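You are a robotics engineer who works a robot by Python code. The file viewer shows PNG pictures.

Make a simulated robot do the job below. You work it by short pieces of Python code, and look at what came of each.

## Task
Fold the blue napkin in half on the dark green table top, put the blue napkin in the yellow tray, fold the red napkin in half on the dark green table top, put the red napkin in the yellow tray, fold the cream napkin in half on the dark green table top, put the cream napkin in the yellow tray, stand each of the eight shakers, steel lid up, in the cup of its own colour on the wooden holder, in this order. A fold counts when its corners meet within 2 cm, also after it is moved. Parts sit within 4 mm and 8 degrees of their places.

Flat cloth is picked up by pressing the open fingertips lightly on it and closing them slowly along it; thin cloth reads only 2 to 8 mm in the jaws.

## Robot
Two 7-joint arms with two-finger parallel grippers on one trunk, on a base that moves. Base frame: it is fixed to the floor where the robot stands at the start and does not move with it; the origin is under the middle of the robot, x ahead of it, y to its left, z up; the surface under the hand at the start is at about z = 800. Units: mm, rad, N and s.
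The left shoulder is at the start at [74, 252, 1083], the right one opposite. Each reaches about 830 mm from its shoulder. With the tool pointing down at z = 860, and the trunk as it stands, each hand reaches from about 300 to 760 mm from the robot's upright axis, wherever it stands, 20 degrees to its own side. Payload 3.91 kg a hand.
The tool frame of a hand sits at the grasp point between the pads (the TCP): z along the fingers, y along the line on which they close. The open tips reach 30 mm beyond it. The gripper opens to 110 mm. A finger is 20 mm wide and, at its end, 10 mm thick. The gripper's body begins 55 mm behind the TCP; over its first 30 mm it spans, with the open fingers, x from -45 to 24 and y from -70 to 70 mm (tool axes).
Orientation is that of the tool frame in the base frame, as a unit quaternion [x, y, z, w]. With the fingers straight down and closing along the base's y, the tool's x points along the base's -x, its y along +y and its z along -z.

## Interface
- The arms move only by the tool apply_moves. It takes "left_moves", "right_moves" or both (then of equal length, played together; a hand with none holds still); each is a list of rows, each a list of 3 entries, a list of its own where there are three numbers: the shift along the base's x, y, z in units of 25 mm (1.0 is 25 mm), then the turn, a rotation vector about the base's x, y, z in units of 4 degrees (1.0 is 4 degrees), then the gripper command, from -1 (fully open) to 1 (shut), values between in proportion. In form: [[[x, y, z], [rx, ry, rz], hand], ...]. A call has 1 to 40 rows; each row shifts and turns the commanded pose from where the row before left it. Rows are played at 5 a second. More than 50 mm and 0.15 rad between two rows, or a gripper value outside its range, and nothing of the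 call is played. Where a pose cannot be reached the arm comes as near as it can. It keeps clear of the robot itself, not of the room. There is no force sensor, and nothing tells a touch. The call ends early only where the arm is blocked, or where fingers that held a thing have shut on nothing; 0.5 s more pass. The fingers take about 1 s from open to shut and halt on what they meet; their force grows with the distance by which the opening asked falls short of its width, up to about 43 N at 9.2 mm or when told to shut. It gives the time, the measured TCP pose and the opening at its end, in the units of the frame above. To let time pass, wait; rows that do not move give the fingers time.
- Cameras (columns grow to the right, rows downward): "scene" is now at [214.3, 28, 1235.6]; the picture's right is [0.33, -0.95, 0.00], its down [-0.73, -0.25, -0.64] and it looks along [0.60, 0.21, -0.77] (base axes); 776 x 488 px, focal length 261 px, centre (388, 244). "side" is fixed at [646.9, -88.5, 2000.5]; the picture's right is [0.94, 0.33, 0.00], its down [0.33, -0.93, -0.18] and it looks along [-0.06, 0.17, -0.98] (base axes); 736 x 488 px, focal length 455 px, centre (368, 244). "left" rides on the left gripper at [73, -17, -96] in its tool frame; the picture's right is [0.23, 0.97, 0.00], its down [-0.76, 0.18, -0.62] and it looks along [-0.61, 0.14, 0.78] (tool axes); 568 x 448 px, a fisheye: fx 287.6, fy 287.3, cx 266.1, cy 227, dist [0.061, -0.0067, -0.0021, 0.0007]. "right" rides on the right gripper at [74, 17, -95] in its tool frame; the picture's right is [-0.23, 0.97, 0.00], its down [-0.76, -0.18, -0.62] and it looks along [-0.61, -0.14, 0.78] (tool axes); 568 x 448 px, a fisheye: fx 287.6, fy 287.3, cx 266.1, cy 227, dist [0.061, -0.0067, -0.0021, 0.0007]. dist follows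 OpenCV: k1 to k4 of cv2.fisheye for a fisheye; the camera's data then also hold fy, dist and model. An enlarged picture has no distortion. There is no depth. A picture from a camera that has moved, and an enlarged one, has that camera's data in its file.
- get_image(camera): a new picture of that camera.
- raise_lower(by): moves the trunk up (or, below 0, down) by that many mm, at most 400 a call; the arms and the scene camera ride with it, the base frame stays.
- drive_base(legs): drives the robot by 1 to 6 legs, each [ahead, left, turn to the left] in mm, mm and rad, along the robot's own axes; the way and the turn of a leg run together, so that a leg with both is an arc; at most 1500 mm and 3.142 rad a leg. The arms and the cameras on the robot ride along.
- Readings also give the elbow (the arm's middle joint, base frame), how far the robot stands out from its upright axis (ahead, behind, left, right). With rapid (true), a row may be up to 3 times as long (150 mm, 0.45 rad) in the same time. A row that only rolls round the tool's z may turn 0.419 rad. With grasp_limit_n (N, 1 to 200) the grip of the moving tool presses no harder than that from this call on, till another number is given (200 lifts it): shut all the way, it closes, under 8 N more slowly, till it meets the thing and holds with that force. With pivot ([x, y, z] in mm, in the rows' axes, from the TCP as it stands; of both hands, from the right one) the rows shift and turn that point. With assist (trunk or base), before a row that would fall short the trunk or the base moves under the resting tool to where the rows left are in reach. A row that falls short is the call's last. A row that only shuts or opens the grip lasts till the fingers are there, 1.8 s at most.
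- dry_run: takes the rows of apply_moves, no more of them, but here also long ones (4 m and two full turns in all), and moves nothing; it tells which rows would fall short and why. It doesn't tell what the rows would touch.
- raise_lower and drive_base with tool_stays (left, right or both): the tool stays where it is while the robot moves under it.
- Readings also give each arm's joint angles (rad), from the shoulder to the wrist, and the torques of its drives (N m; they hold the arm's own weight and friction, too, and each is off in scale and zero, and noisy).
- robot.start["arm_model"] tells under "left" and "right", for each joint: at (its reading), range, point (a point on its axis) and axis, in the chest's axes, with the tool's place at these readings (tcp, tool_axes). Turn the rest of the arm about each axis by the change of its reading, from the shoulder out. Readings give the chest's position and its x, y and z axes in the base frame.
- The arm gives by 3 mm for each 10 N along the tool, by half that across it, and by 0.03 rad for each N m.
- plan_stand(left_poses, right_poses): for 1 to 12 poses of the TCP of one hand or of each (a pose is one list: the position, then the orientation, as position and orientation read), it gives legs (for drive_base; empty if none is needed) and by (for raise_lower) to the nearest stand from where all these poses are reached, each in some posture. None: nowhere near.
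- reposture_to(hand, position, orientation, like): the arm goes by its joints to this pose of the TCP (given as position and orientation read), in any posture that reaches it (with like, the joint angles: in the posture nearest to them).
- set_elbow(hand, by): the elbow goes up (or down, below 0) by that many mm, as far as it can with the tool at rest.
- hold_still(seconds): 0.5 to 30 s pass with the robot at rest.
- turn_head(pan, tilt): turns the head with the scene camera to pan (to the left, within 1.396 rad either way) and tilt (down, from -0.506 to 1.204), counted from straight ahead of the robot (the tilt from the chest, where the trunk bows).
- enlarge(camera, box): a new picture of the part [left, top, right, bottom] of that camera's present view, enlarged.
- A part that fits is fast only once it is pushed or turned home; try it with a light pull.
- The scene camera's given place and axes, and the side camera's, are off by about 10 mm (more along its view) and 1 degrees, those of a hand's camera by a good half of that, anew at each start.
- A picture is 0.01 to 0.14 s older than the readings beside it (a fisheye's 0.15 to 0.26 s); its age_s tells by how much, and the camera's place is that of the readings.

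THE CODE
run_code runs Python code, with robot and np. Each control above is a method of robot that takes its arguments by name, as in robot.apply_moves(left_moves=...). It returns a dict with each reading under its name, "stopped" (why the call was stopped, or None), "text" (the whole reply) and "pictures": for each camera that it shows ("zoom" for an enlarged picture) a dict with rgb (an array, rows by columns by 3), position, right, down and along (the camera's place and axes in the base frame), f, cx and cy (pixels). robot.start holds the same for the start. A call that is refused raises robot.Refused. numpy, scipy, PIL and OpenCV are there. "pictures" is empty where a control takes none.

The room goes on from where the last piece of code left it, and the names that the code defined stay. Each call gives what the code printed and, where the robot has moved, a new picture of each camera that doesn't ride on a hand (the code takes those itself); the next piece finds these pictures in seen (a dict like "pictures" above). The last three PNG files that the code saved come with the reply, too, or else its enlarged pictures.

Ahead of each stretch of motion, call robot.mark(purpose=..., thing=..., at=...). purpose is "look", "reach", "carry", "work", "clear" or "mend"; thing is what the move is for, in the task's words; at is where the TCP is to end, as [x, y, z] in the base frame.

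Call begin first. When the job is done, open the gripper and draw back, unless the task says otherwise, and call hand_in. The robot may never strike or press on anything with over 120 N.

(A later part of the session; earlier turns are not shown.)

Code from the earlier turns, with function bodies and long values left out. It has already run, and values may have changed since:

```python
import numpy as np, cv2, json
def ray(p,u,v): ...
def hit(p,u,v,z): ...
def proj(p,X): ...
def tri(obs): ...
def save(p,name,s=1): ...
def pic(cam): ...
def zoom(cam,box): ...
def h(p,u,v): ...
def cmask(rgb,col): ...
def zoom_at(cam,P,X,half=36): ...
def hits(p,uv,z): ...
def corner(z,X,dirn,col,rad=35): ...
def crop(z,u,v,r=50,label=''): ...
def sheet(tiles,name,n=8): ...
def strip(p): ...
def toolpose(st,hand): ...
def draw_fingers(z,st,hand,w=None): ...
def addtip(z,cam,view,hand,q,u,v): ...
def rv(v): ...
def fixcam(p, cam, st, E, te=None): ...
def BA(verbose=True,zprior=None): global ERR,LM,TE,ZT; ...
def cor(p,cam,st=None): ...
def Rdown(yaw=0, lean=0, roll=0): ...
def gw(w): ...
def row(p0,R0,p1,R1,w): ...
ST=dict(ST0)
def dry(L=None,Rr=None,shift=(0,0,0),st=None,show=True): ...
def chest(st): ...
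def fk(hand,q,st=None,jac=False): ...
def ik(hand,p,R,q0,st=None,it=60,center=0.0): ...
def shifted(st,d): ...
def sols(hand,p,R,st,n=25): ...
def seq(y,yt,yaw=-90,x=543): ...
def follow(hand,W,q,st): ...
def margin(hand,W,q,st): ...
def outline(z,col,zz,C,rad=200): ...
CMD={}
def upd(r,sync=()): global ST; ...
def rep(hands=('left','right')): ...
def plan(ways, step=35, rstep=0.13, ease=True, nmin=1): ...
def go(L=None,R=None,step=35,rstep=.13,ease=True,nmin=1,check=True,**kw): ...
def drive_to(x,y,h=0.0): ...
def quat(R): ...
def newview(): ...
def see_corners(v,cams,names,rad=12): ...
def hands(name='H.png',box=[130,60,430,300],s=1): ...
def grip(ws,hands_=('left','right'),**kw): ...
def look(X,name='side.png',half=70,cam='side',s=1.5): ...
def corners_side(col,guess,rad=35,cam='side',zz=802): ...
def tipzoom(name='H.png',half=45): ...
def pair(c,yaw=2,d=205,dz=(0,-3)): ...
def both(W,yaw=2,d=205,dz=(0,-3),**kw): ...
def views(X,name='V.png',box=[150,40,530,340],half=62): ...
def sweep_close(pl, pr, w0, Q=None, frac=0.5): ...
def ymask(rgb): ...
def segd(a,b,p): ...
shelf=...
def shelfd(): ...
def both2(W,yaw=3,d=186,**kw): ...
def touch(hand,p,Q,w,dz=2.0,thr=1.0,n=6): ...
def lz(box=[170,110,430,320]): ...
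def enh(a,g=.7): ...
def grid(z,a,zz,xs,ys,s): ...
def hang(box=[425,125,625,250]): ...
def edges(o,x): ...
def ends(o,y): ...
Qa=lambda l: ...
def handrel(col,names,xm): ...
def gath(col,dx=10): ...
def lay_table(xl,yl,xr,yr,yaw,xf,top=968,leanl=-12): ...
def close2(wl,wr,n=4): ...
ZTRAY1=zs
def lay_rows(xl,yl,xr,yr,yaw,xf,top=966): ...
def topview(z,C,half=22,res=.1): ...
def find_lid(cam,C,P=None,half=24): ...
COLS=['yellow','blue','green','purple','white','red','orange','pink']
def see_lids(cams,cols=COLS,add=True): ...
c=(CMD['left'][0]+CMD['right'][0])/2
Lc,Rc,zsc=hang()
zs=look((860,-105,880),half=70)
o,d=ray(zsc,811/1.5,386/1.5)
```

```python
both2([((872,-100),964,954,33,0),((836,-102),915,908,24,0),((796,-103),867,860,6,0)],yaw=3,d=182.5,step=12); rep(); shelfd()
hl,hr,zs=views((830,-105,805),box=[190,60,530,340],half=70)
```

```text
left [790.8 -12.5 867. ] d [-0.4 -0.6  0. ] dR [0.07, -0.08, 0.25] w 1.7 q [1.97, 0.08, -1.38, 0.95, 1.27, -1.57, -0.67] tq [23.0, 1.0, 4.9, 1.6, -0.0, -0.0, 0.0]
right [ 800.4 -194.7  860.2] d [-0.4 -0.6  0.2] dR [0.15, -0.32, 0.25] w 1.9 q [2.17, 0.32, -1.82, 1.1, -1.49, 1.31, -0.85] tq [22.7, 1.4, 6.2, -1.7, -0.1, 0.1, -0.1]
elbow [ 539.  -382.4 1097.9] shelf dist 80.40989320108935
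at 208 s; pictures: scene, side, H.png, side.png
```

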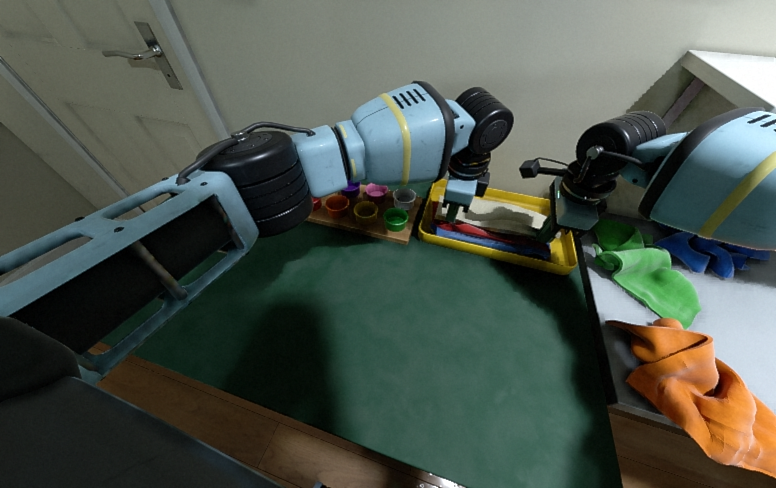

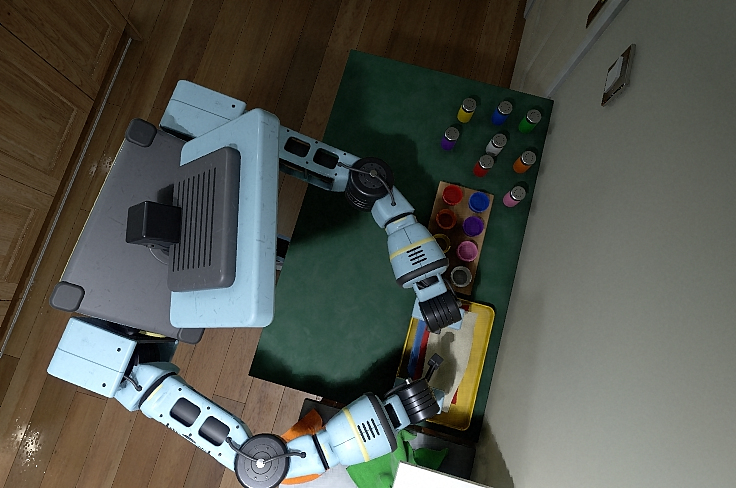

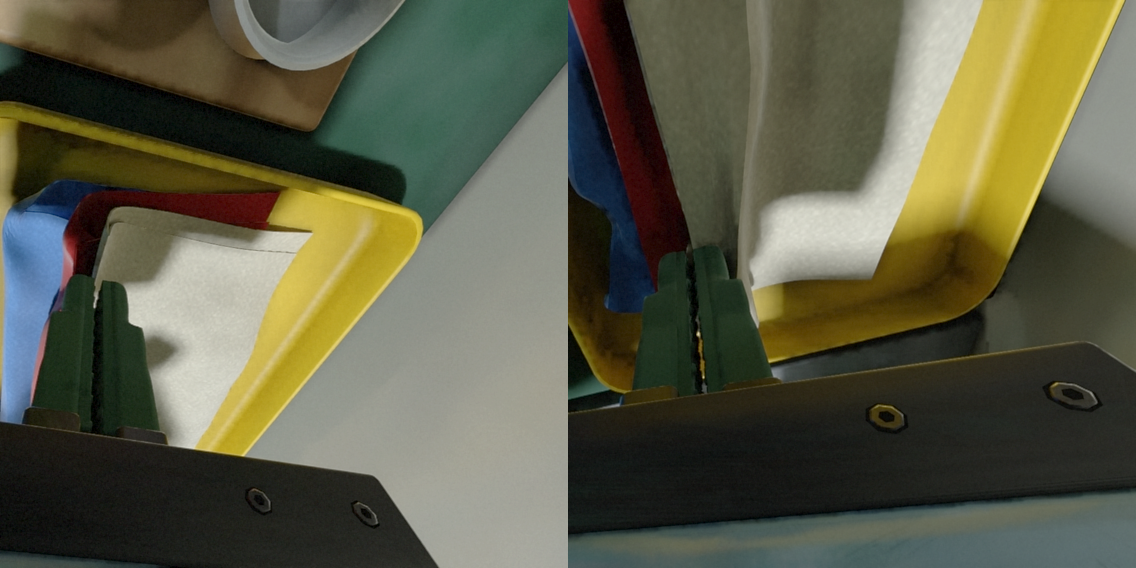

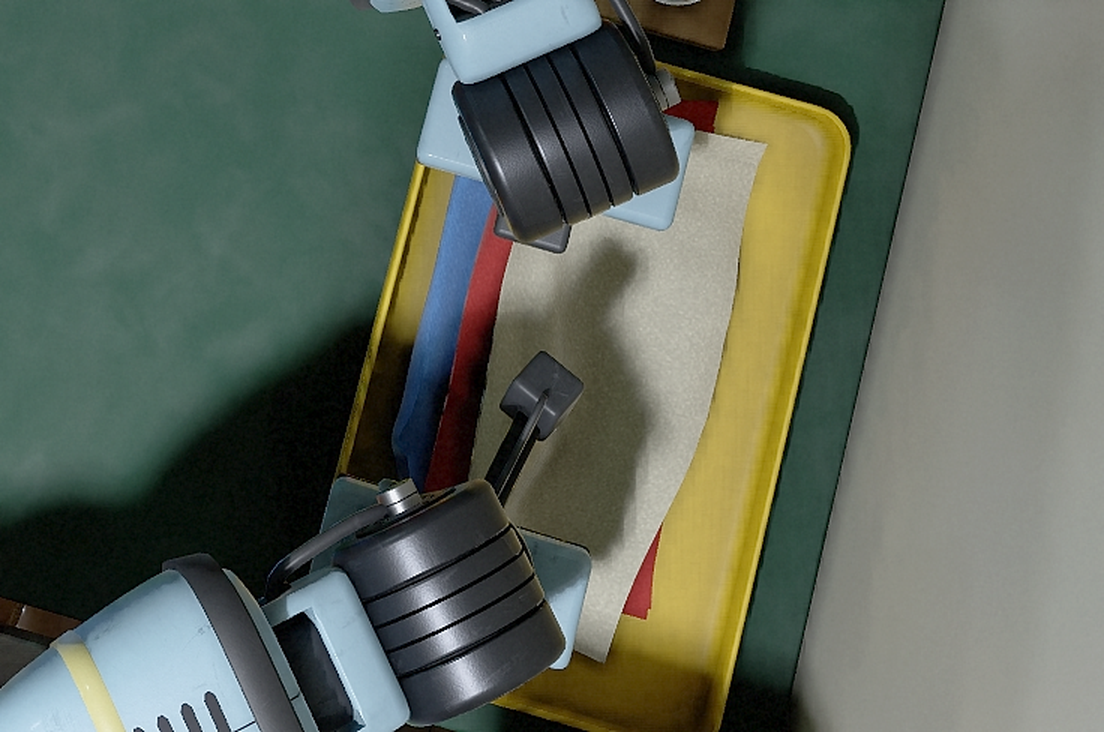

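```python
robot.mark(purpose='clear',thing='cream napkin',at=[780,-12,912])
grip([18])
both2([((795,-102),888,882,9,18),((785,-98),912,906,14,24)],yaw=3,d=182.5,step=14); rep(); shelfd()
Pl=cor(pic('left'),'left',ST); Pr=cor(pic('right'),'right',ST)
hl=cor(zoom_at('left',Pl,np.array([860,22,815.]),half=80),'left',ST); hr=cor(zoom_at('right',Pr,np.array([870,-218,815.]),half=70),'right',ST)
save(np.hstack([enh(hl['rgb']),enh(hr['rgb'])]),'H.png',1.3); zs=look((830,-105,805),half=62)
```

```text
left [779.8  -7.2 911.5] d [-0.4 -0.3 -0.5] dR [0.18, 0.2, 0.12] w 22.6 q [2.03, 0.19, -1.4, 1.22, 1.24, -1.56, -0.52] tq [22.5, 0.8, 6.7, 1.4, 0.0, 0.0, 0.1]
right [ 789.5 -189.9  906.4] d [-0.3 -0.8  0.4] dR [0.02, 0.02, 0.19] w 23.8 q [2.27, 0.41, -1.82, 1.33, -1.58, 1.28, -0.69] tq [21.0, -0.2, 7.0, -1.9, 0.0, 0.0, -0.1]
elbow [ 529.  -408.6 1127.4] shelf dist 92.69348331412911
at 210 s; pictures: scene, side, H.png, side.png
```

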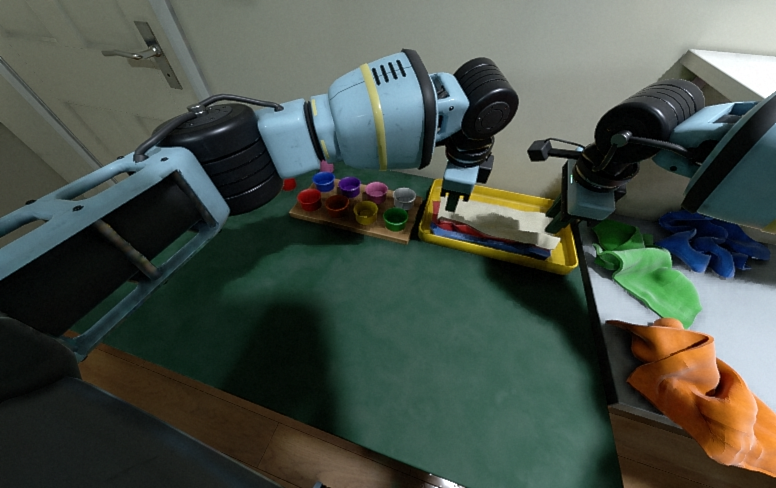

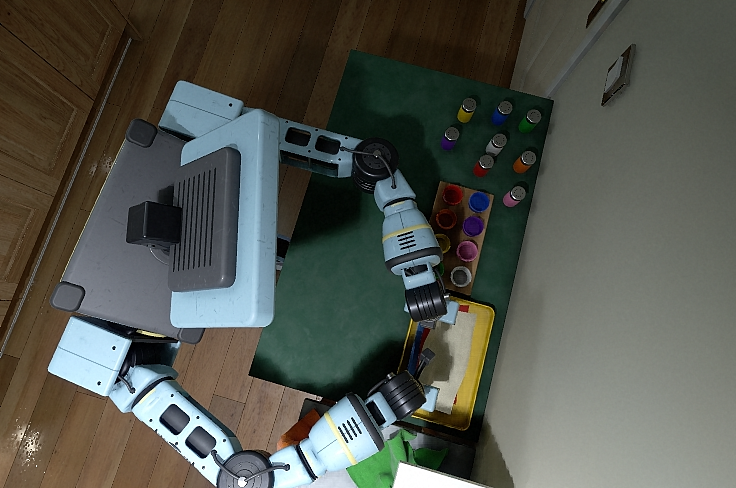

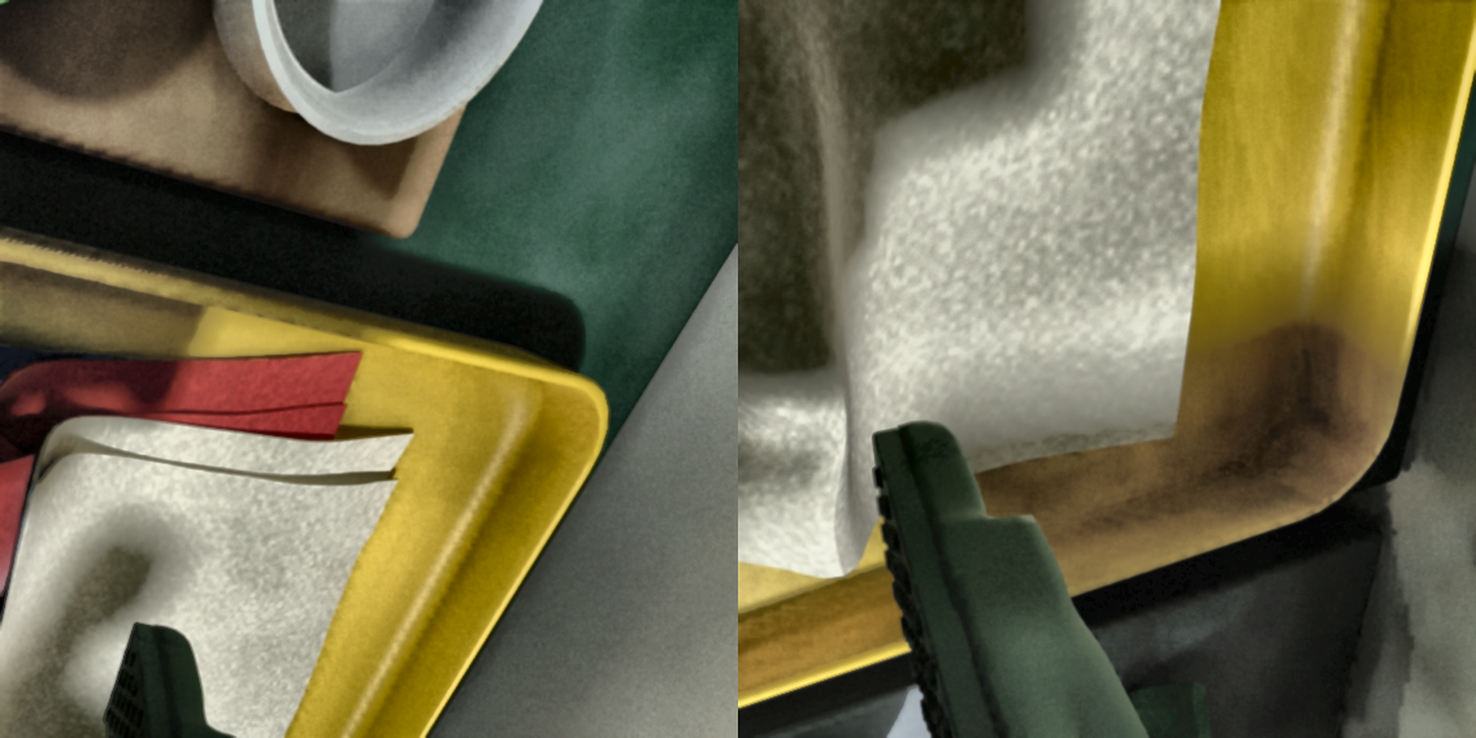

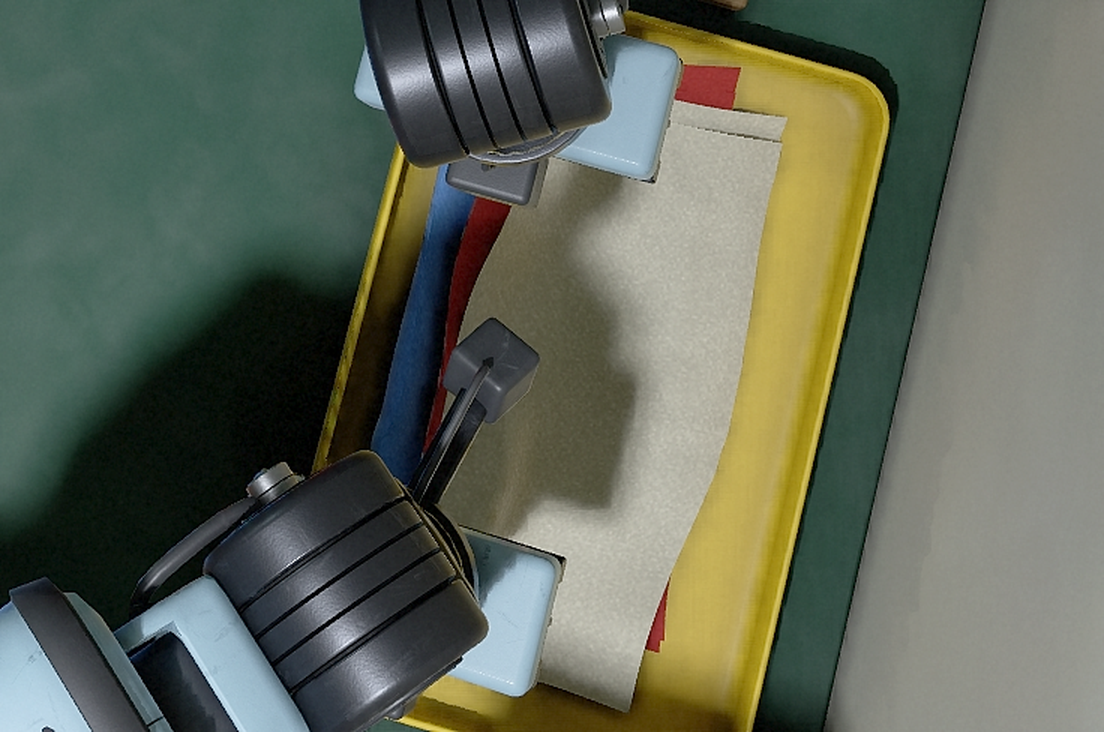

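```python
a=tri([(zs,788/1.5,117/1.5),(hl,413/1.3,433/1.3)]); b=tri([(zs,782/1.5,142/1.5),(hl,398/1.3,481/1.3)]); print('cream L',a,b,np.linalg.norm(a[0]-b[0]))
print('cream R',tri([(zs,627/1.5,712/1.5),(hr,(1175-738)/1.3,436/1.3)]))
a=tri([(zs,741/1.5,68/1.5),(hl,362/1.3,352/1.3)]); print('red L bot',a,'top',hit(hl,347/1.3,402/1.3,a[0][2]+3))
s=BA(zprior=(801.1,.5)); RH=9.97
for k in COLS: print(k,LM['lid_'+k],LM['cup_'+k])
QS=Rdown(3,20)
sb=shifted(ST,(200-141,90+48,0)); q=np.array(ST['left_joint angles'])
for k in COLS:
    o=[]
    for p in(LM['lid_'+k]+[0,0,-7],LM['lid_'+k]+[0,0,95],LM['cup_'+k]+[0,0,40],LM['cup_'+k]+[0,0,125]):
        qq,e,pts=ik('left',p,QS,[2.1,.7,-1.5,1.6,1.2,-1.4,.9],sb); o.append((round(float(qq[3]),2),round(float(qq[6]),2),round(e)))
    print(k,o)
```

```text
cream L (array([893.8,  27.6, 809.1]), [1.1, 1.1]) (array([893.4,  16.2, 813.4]), [1.0, 1.0]) 12.182867061643213
cream R (array([ 897. , -227.5,  819.8]), [0.0, 0.0])
red L bot (array([868.7,  41.5, 808.8]), [0.9, 0.9]) top [868.4  30.  811.8]
rms 0.3278754781895105 worst [('tip', 'scene', 0, np.float64(1.2)), ('tip', 'left', 0, np.float64(0.8)), ('tip', 'left', 0, np.float64(0.8)), ('tip', 'left', 0, np.float64(0.8)), ('rNL', 'scene', 1, np.float64(0.7))]
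scene [ 0.2 -2.  16.9] [ 0.6 -0.1 -1.6]
side [-4.9  5.4 10.6] [ 0.2 -0.   0.7]
left [-3.2  3.5  5.6] [0.2 0.8 0.1]
right [-10.7 -11.9   4.2] [ 0.8 -0.7 -0.3]
z table,lid,cup [801.  871.1 840. ] sd 0.47234014129204993
yellow [709.  542.6 871.1] [748.3 166.2 840. ]
blue [800.8 564.7 871. ] [812.4 305.1 840.1]
green [879.3 565.6 871.1] [751.9  99.  840. ]
purple [688.9 449.5 871.1] [815.8 237.6 840. ]
white [811.6 472.2 871.2] [823.2 102.6 840.1]
red [795.5 404.6 871.1] [740.9 301.6 840. ]
orange [896.1 449.9 871.1] [744.7 234.  840.1]
pink [895.3 349.6 871.1] [819.6 170.  840. ]
yellow [(1.89, 0.59, 0), (1.88, 0.55, 0), (1.8, 1.4, 0), (1.79, 1.37, 0)]
blue [(1.47, 0.39, 0), (1.46, 0.36, 0), (1.67, 1.02, 0), (1.65, 0.98, 0)]
green [(1.02, 0.2, 0), (1.01, 0.18, 0), (1.65, 1.45, 0), (1.64, 1.41, 0)]
purple [(2.11, 0.91, 0), (2.1, 0.86, 0), (1.61, 1.12, 0), (1.59, 1.09, 0)]
white [(1.58, 0.64, 0), (1.57, 0.6, 0), (1.34, 1.22, 0), (1.32, 1.18, 0)]
red [(1.72, 0.85, 0), (1.71, 0.81, 0), (1.97, 1.2, 0), (1.95, 1.16, 0)]
orange [(1.15, 0.48, 0), (1.14, 0.45, 0), (1.91, 1.32, 0), (1.89, 1.28, 0)]
pink [(1.23, 0.71, 0), (1.21, 0.67, 0), (1.5, 1.19, 0), (1.48, 1.15, 0)]
at 210 s; pictures: none, as the robot has not moved
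```

```python
import inspect
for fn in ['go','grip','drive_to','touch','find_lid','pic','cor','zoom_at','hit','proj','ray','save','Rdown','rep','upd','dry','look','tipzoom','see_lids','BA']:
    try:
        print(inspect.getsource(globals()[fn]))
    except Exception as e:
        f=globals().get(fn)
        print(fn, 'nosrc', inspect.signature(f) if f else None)
rep(['left','right'])
for k in LM: print(k, np.round(LM[k],1))
p=pic('side'); save(p['rgb'],'side_now',1.5)
p=pic('scene'); save(p['rgb'],'scene_now',1.5)
```

```text
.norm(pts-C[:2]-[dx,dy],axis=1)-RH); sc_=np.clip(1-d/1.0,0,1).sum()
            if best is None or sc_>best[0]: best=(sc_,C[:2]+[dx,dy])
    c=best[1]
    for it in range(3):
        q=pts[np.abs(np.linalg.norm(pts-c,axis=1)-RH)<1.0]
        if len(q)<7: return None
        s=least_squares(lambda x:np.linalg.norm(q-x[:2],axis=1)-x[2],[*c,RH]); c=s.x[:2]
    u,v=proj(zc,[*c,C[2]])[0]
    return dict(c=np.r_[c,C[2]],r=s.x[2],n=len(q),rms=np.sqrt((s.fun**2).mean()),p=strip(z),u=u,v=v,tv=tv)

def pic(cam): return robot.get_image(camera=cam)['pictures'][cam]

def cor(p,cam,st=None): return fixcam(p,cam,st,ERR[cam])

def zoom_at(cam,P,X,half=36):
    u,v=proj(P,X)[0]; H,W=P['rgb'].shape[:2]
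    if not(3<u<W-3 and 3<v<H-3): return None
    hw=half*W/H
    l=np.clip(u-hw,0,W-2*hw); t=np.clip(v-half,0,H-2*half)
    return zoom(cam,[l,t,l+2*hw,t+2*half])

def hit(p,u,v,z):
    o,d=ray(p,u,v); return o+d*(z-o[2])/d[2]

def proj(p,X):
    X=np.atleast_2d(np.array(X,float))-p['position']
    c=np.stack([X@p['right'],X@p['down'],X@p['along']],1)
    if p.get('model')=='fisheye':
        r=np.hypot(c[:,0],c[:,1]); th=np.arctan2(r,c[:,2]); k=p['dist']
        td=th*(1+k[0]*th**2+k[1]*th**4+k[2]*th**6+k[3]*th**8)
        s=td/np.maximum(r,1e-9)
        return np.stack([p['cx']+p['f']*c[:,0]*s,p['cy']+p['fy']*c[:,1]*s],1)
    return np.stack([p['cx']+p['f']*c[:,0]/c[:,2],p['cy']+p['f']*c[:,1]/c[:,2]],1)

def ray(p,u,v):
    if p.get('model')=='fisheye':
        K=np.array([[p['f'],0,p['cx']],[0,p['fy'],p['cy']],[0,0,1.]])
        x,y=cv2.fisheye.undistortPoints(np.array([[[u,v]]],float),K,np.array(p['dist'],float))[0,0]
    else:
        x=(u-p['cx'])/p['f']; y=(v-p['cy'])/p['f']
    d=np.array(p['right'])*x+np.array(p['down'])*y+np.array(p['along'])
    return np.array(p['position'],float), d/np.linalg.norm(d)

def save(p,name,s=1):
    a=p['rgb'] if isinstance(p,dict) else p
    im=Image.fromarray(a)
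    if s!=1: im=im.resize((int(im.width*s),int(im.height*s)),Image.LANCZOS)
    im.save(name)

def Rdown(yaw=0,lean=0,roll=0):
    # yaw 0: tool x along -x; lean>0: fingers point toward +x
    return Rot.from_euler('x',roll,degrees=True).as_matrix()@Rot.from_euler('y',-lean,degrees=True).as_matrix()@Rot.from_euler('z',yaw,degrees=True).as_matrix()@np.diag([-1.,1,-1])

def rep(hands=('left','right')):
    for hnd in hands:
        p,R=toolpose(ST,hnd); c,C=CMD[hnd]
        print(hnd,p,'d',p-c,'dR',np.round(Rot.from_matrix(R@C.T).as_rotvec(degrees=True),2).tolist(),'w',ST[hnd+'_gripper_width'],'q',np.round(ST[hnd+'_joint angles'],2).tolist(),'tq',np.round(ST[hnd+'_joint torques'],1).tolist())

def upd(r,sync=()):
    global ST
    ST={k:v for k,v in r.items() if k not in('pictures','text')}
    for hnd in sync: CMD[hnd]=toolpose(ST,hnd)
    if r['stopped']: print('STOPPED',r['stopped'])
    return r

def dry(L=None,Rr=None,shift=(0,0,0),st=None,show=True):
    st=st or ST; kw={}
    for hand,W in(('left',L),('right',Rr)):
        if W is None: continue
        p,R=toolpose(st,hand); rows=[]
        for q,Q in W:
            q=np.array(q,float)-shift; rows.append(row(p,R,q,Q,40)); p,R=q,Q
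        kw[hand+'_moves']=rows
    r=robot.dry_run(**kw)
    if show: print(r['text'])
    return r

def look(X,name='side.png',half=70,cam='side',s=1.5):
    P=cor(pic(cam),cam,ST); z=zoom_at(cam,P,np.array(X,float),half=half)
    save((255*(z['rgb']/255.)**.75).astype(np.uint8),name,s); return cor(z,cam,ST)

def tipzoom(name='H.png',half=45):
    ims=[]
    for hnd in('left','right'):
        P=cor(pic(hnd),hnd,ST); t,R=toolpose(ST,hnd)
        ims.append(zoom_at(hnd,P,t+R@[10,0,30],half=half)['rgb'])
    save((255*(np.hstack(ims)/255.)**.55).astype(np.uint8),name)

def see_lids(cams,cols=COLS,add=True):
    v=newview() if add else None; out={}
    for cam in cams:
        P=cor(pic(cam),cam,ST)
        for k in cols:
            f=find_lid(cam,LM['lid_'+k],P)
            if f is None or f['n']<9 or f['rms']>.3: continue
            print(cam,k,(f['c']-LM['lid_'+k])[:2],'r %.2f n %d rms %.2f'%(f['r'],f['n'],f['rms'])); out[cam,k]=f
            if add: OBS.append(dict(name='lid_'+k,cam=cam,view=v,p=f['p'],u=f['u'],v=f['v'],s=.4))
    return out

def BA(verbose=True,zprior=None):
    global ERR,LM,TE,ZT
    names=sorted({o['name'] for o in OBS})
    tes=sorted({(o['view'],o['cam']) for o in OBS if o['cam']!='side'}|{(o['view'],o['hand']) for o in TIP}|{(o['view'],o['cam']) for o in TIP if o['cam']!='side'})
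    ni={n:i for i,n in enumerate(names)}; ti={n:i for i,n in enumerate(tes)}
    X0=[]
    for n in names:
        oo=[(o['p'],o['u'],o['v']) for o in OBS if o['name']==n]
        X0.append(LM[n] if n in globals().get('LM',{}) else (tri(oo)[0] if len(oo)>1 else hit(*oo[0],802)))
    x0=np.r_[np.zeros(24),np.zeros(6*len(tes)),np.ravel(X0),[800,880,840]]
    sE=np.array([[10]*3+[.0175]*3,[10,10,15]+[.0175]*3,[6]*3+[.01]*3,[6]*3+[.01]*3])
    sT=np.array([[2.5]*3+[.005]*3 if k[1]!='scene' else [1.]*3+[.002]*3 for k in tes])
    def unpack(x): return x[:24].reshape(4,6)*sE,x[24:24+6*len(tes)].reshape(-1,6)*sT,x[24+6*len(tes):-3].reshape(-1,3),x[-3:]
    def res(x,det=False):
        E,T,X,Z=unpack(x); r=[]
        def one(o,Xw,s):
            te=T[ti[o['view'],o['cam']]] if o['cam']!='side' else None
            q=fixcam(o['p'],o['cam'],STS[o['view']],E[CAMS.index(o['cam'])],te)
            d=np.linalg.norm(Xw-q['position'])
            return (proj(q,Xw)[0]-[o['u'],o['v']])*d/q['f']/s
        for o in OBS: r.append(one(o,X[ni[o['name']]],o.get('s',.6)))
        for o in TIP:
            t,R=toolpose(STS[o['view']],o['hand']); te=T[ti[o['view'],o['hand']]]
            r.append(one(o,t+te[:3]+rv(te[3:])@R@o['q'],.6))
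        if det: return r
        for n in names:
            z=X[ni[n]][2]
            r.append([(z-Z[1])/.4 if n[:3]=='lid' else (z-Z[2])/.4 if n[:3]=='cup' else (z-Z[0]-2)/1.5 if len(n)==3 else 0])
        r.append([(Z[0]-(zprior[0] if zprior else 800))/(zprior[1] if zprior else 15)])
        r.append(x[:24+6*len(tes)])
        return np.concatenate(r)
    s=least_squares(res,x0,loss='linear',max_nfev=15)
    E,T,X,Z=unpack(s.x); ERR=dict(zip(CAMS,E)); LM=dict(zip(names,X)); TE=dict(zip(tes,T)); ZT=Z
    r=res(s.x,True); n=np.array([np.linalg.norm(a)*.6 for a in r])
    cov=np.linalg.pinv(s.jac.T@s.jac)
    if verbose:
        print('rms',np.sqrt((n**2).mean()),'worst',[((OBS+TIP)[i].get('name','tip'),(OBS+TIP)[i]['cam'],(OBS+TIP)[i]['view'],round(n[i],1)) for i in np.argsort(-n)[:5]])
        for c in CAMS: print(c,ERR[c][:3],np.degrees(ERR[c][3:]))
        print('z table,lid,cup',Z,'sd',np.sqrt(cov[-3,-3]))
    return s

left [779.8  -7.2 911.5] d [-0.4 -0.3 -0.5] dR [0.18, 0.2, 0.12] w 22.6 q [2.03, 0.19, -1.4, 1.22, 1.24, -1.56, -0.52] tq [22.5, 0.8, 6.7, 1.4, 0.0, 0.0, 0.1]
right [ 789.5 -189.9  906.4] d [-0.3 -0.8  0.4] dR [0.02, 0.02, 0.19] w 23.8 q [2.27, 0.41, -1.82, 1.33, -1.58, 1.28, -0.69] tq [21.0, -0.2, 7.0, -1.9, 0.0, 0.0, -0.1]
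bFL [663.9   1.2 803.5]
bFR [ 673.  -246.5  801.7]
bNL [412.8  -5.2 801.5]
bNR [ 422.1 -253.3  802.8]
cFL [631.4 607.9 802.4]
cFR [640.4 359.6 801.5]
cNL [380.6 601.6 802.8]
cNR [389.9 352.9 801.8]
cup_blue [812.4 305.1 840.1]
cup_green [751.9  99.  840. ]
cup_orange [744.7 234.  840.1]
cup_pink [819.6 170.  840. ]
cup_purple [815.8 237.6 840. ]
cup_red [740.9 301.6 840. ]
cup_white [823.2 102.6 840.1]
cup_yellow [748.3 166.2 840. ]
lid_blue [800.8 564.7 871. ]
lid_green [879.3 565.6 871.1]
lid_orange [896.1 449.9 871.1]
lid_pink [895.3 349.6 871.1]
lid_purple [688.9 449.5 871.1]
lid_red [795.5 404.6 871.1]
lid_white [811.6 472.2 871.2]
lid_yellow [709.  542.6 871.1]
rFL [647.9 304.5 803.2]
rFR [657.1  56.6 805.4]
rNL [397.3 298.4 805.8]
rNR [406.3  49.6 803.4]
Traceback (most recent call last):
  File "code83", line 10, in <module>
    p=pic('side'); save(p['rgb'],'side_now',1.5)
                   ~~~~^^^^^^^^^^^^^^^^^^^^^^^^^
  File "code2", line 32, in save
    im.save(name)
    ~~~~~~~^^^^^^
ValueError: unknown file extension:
at 210 s; pictures: none, as the robot has not moved
```

```python
p=pic('side'); save(p['rgb'],'side_now.png',1.5)
p=pic('scene'); save(p['rgb'],'scene_now.png',1.5)
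z=look([800,330,850],'shk.png',half=130,s=1.7)
```

```text
at 210 s; pictures: side_now.png, scene_now.png, shk.png
```

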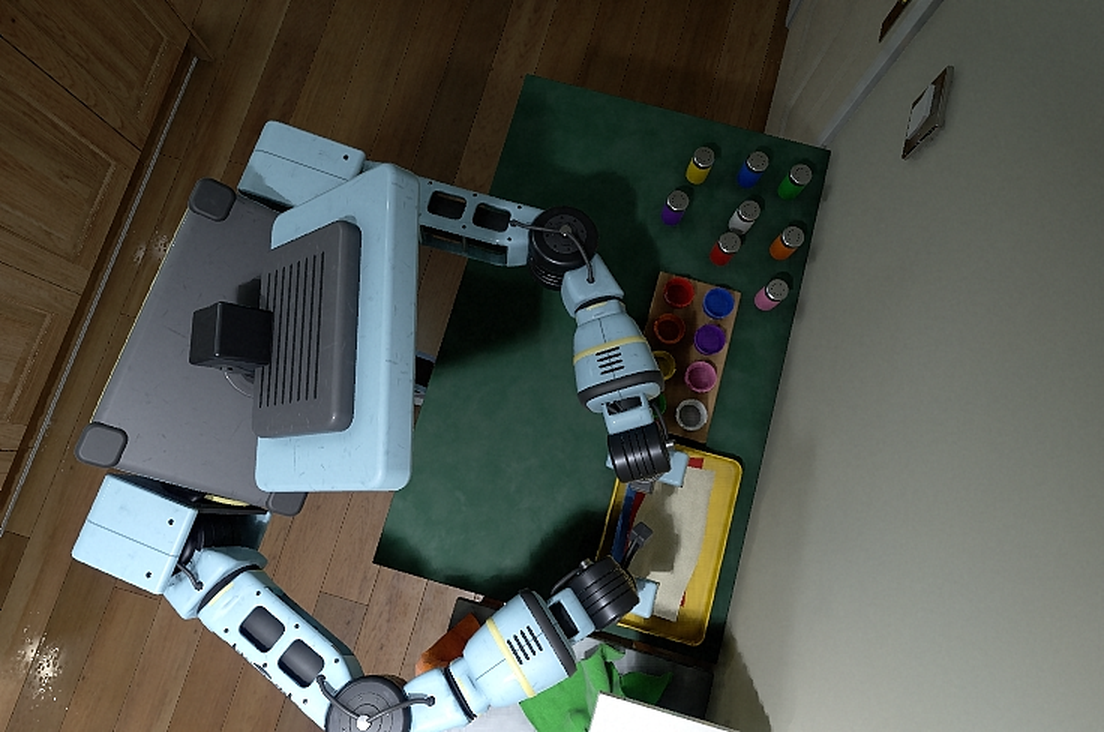

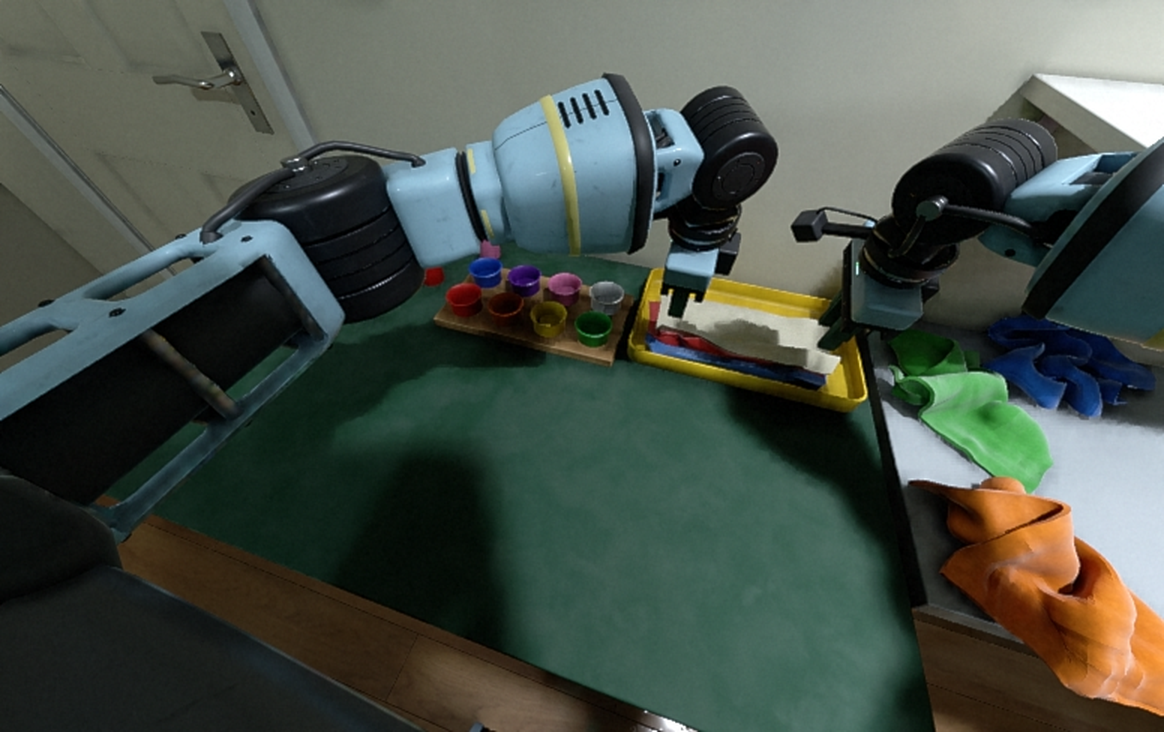

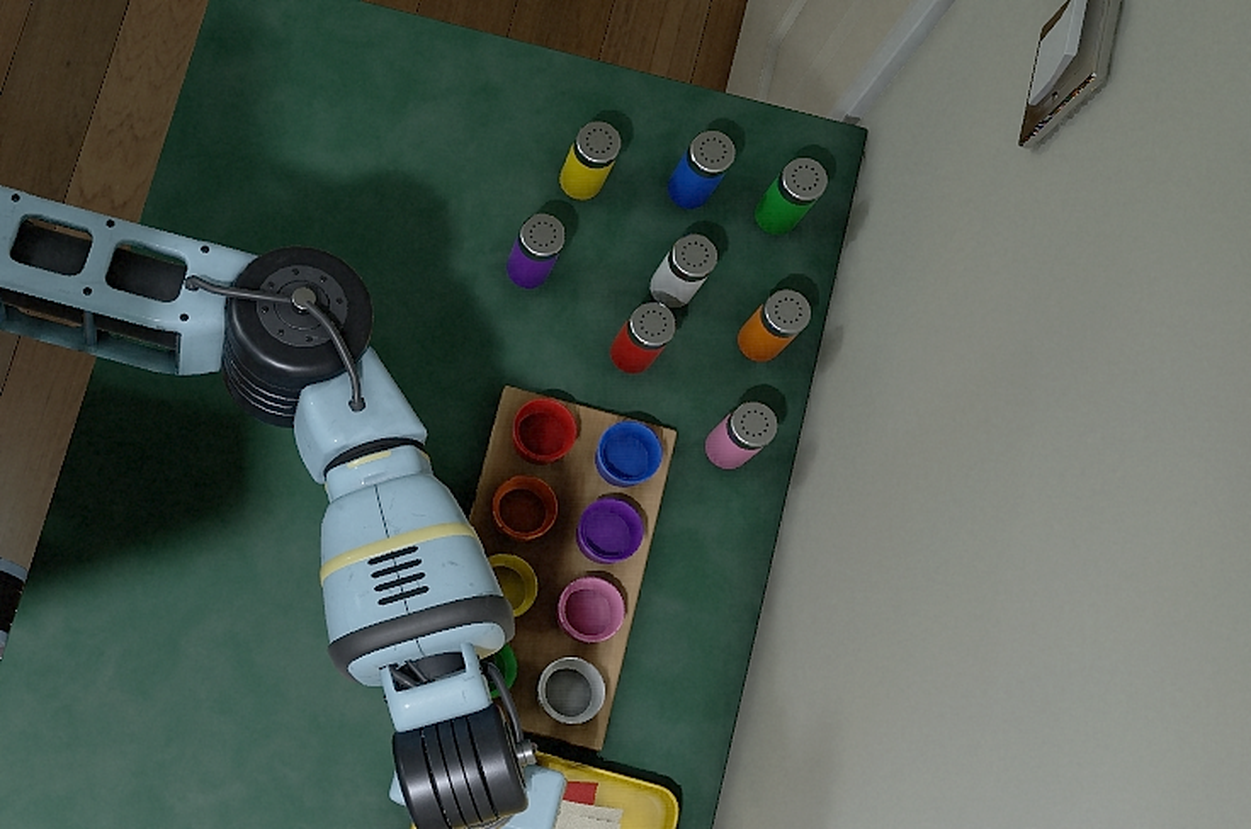

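```python
print({k:v for k,v in ST.items() if 'joint' not in k})
z=look([800,480,850],'shk.png',half=45,s=1.7)
z=look([785,230,830],'cups.png',half=55,s=1.7)
```

```text
{'stopped': None, 'time': 209.7, 'left_position': [779.8, -7.2, 911.5], 'left_orientation': [0.683, 0.721, 0.084, 0.086], 'left_gripper_width': 22.6, 'left_elbow': [547.1, 235.2, 1062.9], 'right_position': [789.5, -189.9, 906.4], 'right_orientation': [0.682, 0.721, 0.084, 0.088], 'right_gripper_width': 23.8, 'right_elbow': [529.0, -408.0, 1127.9], 'trunk travel left (down, up)': [-348.0, 166.0], 'robot x, y, heading': [141.0, -48.7, 0.002], 'stands out': [690.0, 310.0, 360.0, 430.0], 'chest position': [197.7, -51.6, 1093.8], 'chest axes': [[0.8582, 0.0, -0.5134], [0.0, 1.0, 0.0001], [0.5134, 0.0, 0.8582]], 'head pan, tilt': [0.332, 0.881]}
at 210 s; pictures: shk.png, cups.png
```

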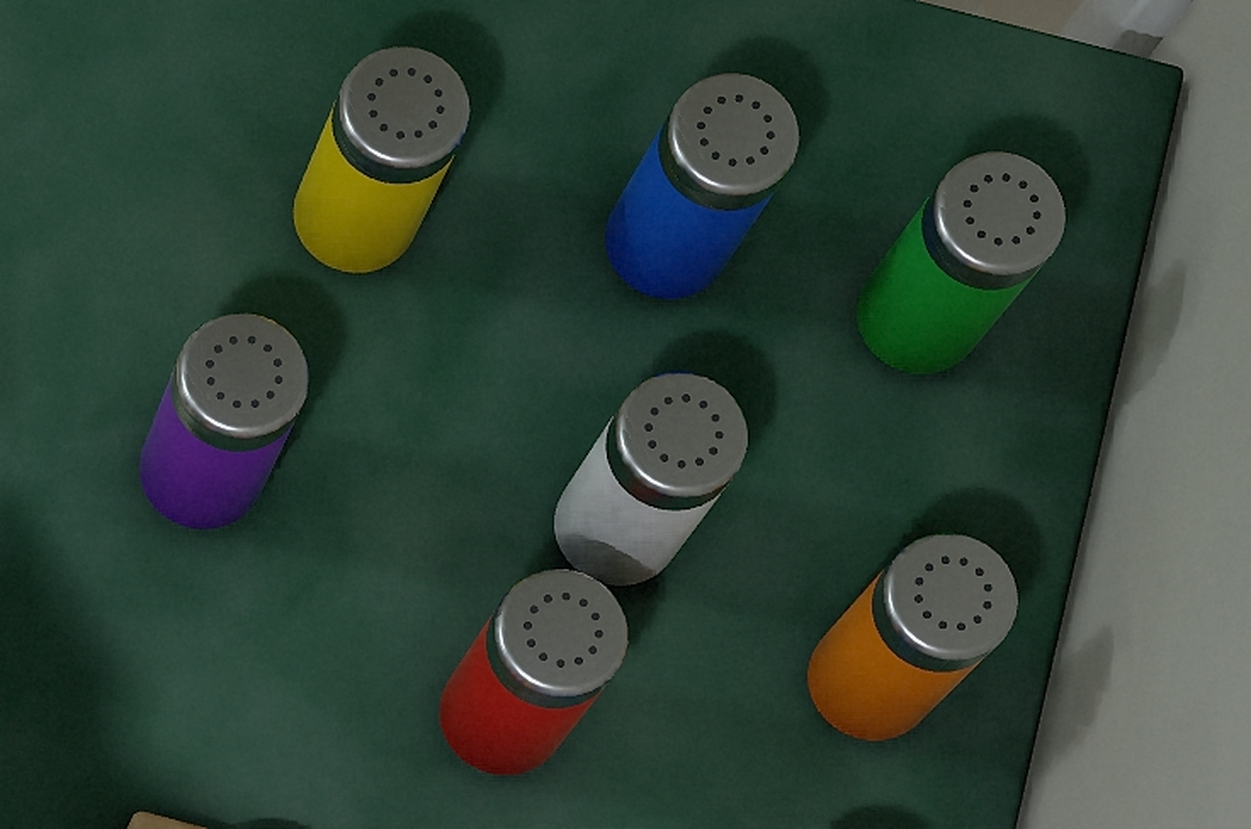

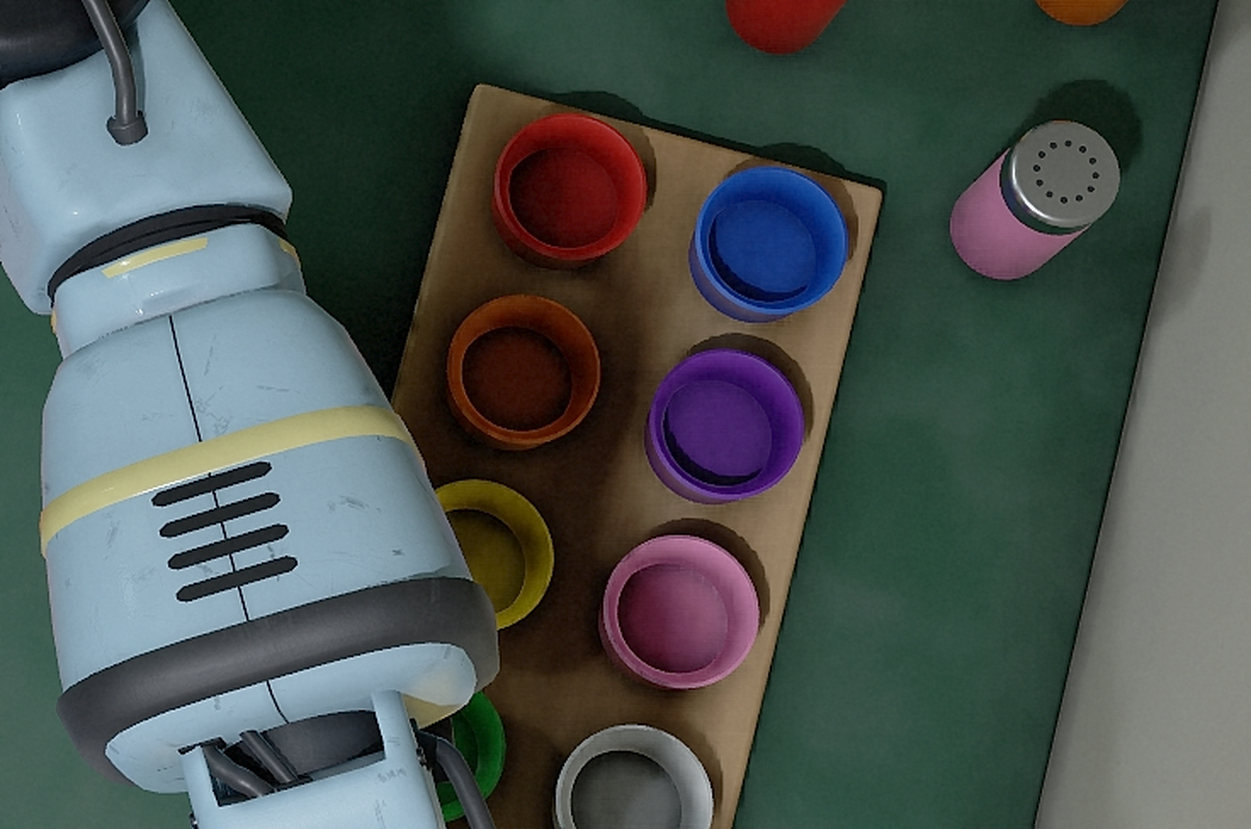

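```python
robot.mark(purpose='reach',thing='white shaker',at=[811.6,472.2,866])
drive_to(200,90); rep()
z=look([850,-104,815],'tray.png',half=75,s=1.7)
```

```text
base [202.0, 89.0, 0.005] [256.0, 85.9, 1094.1]
left [837.9 132.  912. ] d [0. 0. 0.] dR [0.0, 0.0, 0.0] w 22.6 q [2.03, 0.19, -1.4, 1.21, 1.24, -1.56, -0.52] tq [22.6, 0.7, 6.2, 1.3, -0.2, 0.1, 0.2]
right [848.1 -50.4 906.4] d [0. 0. 0.] dR [0.0, 0.0, 0.0] w 23.8 q [2.27, 0.41, -1.82, 1.33, -1.57, 1.28, -0.7] tq [20.8, 0.6, 7.3, -1.4, -0.1, -0.2, -0.0]
at 212 s; pictures: scene, side, tray.png
```

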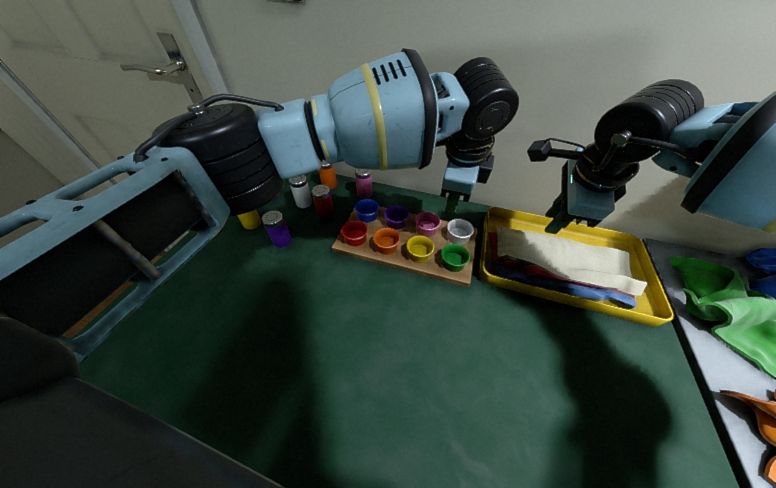

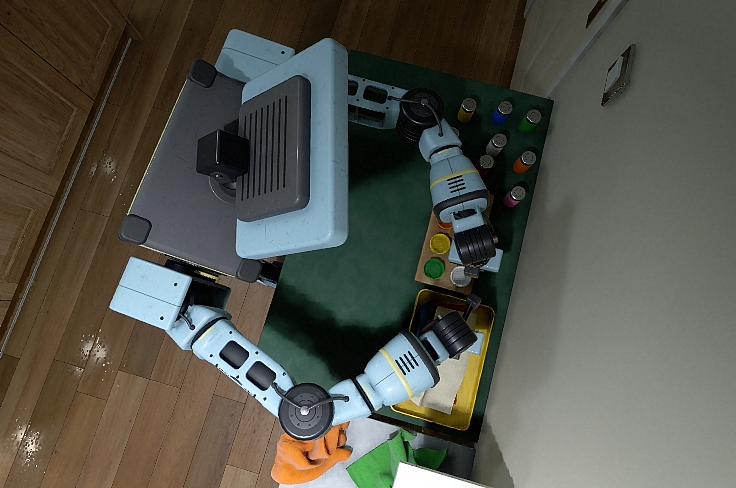

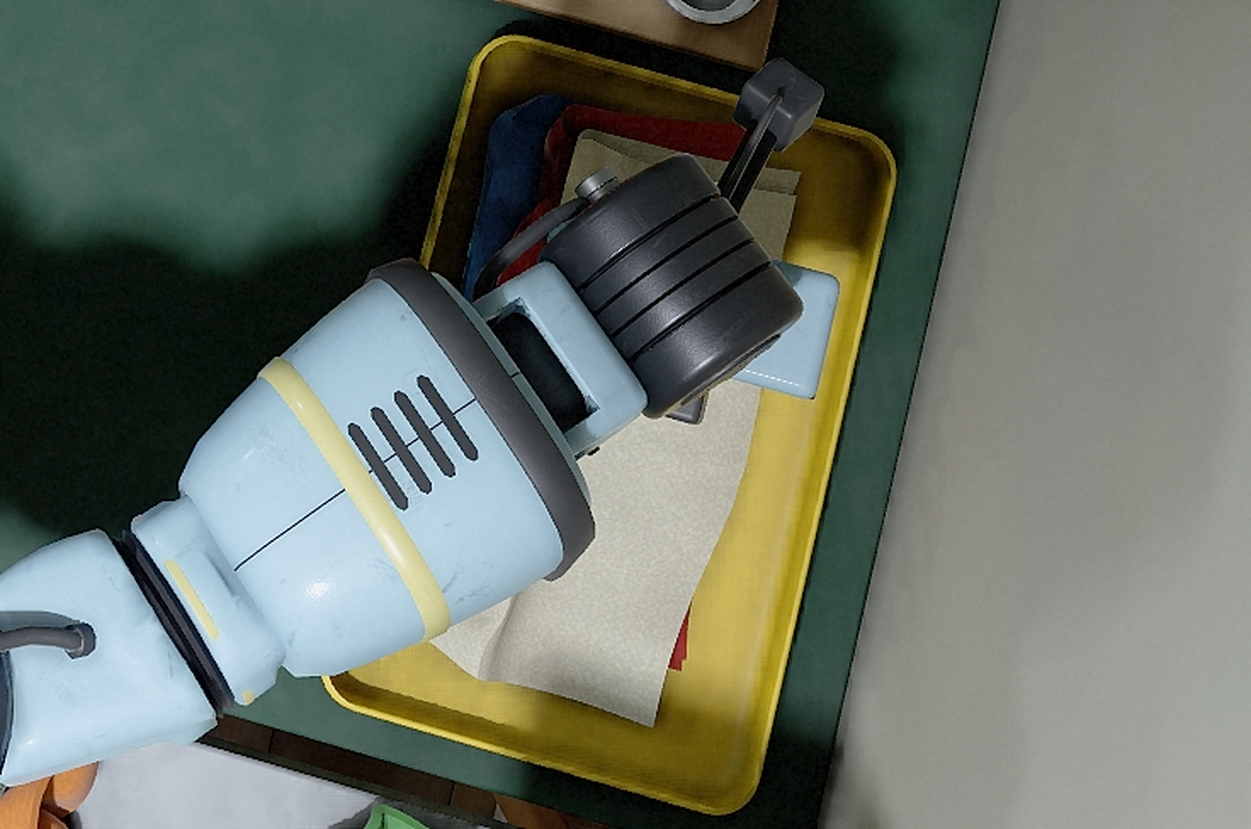

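```python
p=pic('left'); save(enh(p['rgb']),'L.png',2)
z1=look([880,-225,815],'t1.png',half=22,cam='scene',s=1.5)
z2=look([880,-225,815],'t2.png',half=22,cam='side',s=1.5)
```

```text
at 212 s; pictures: L.png, t1.png, t2.png
```

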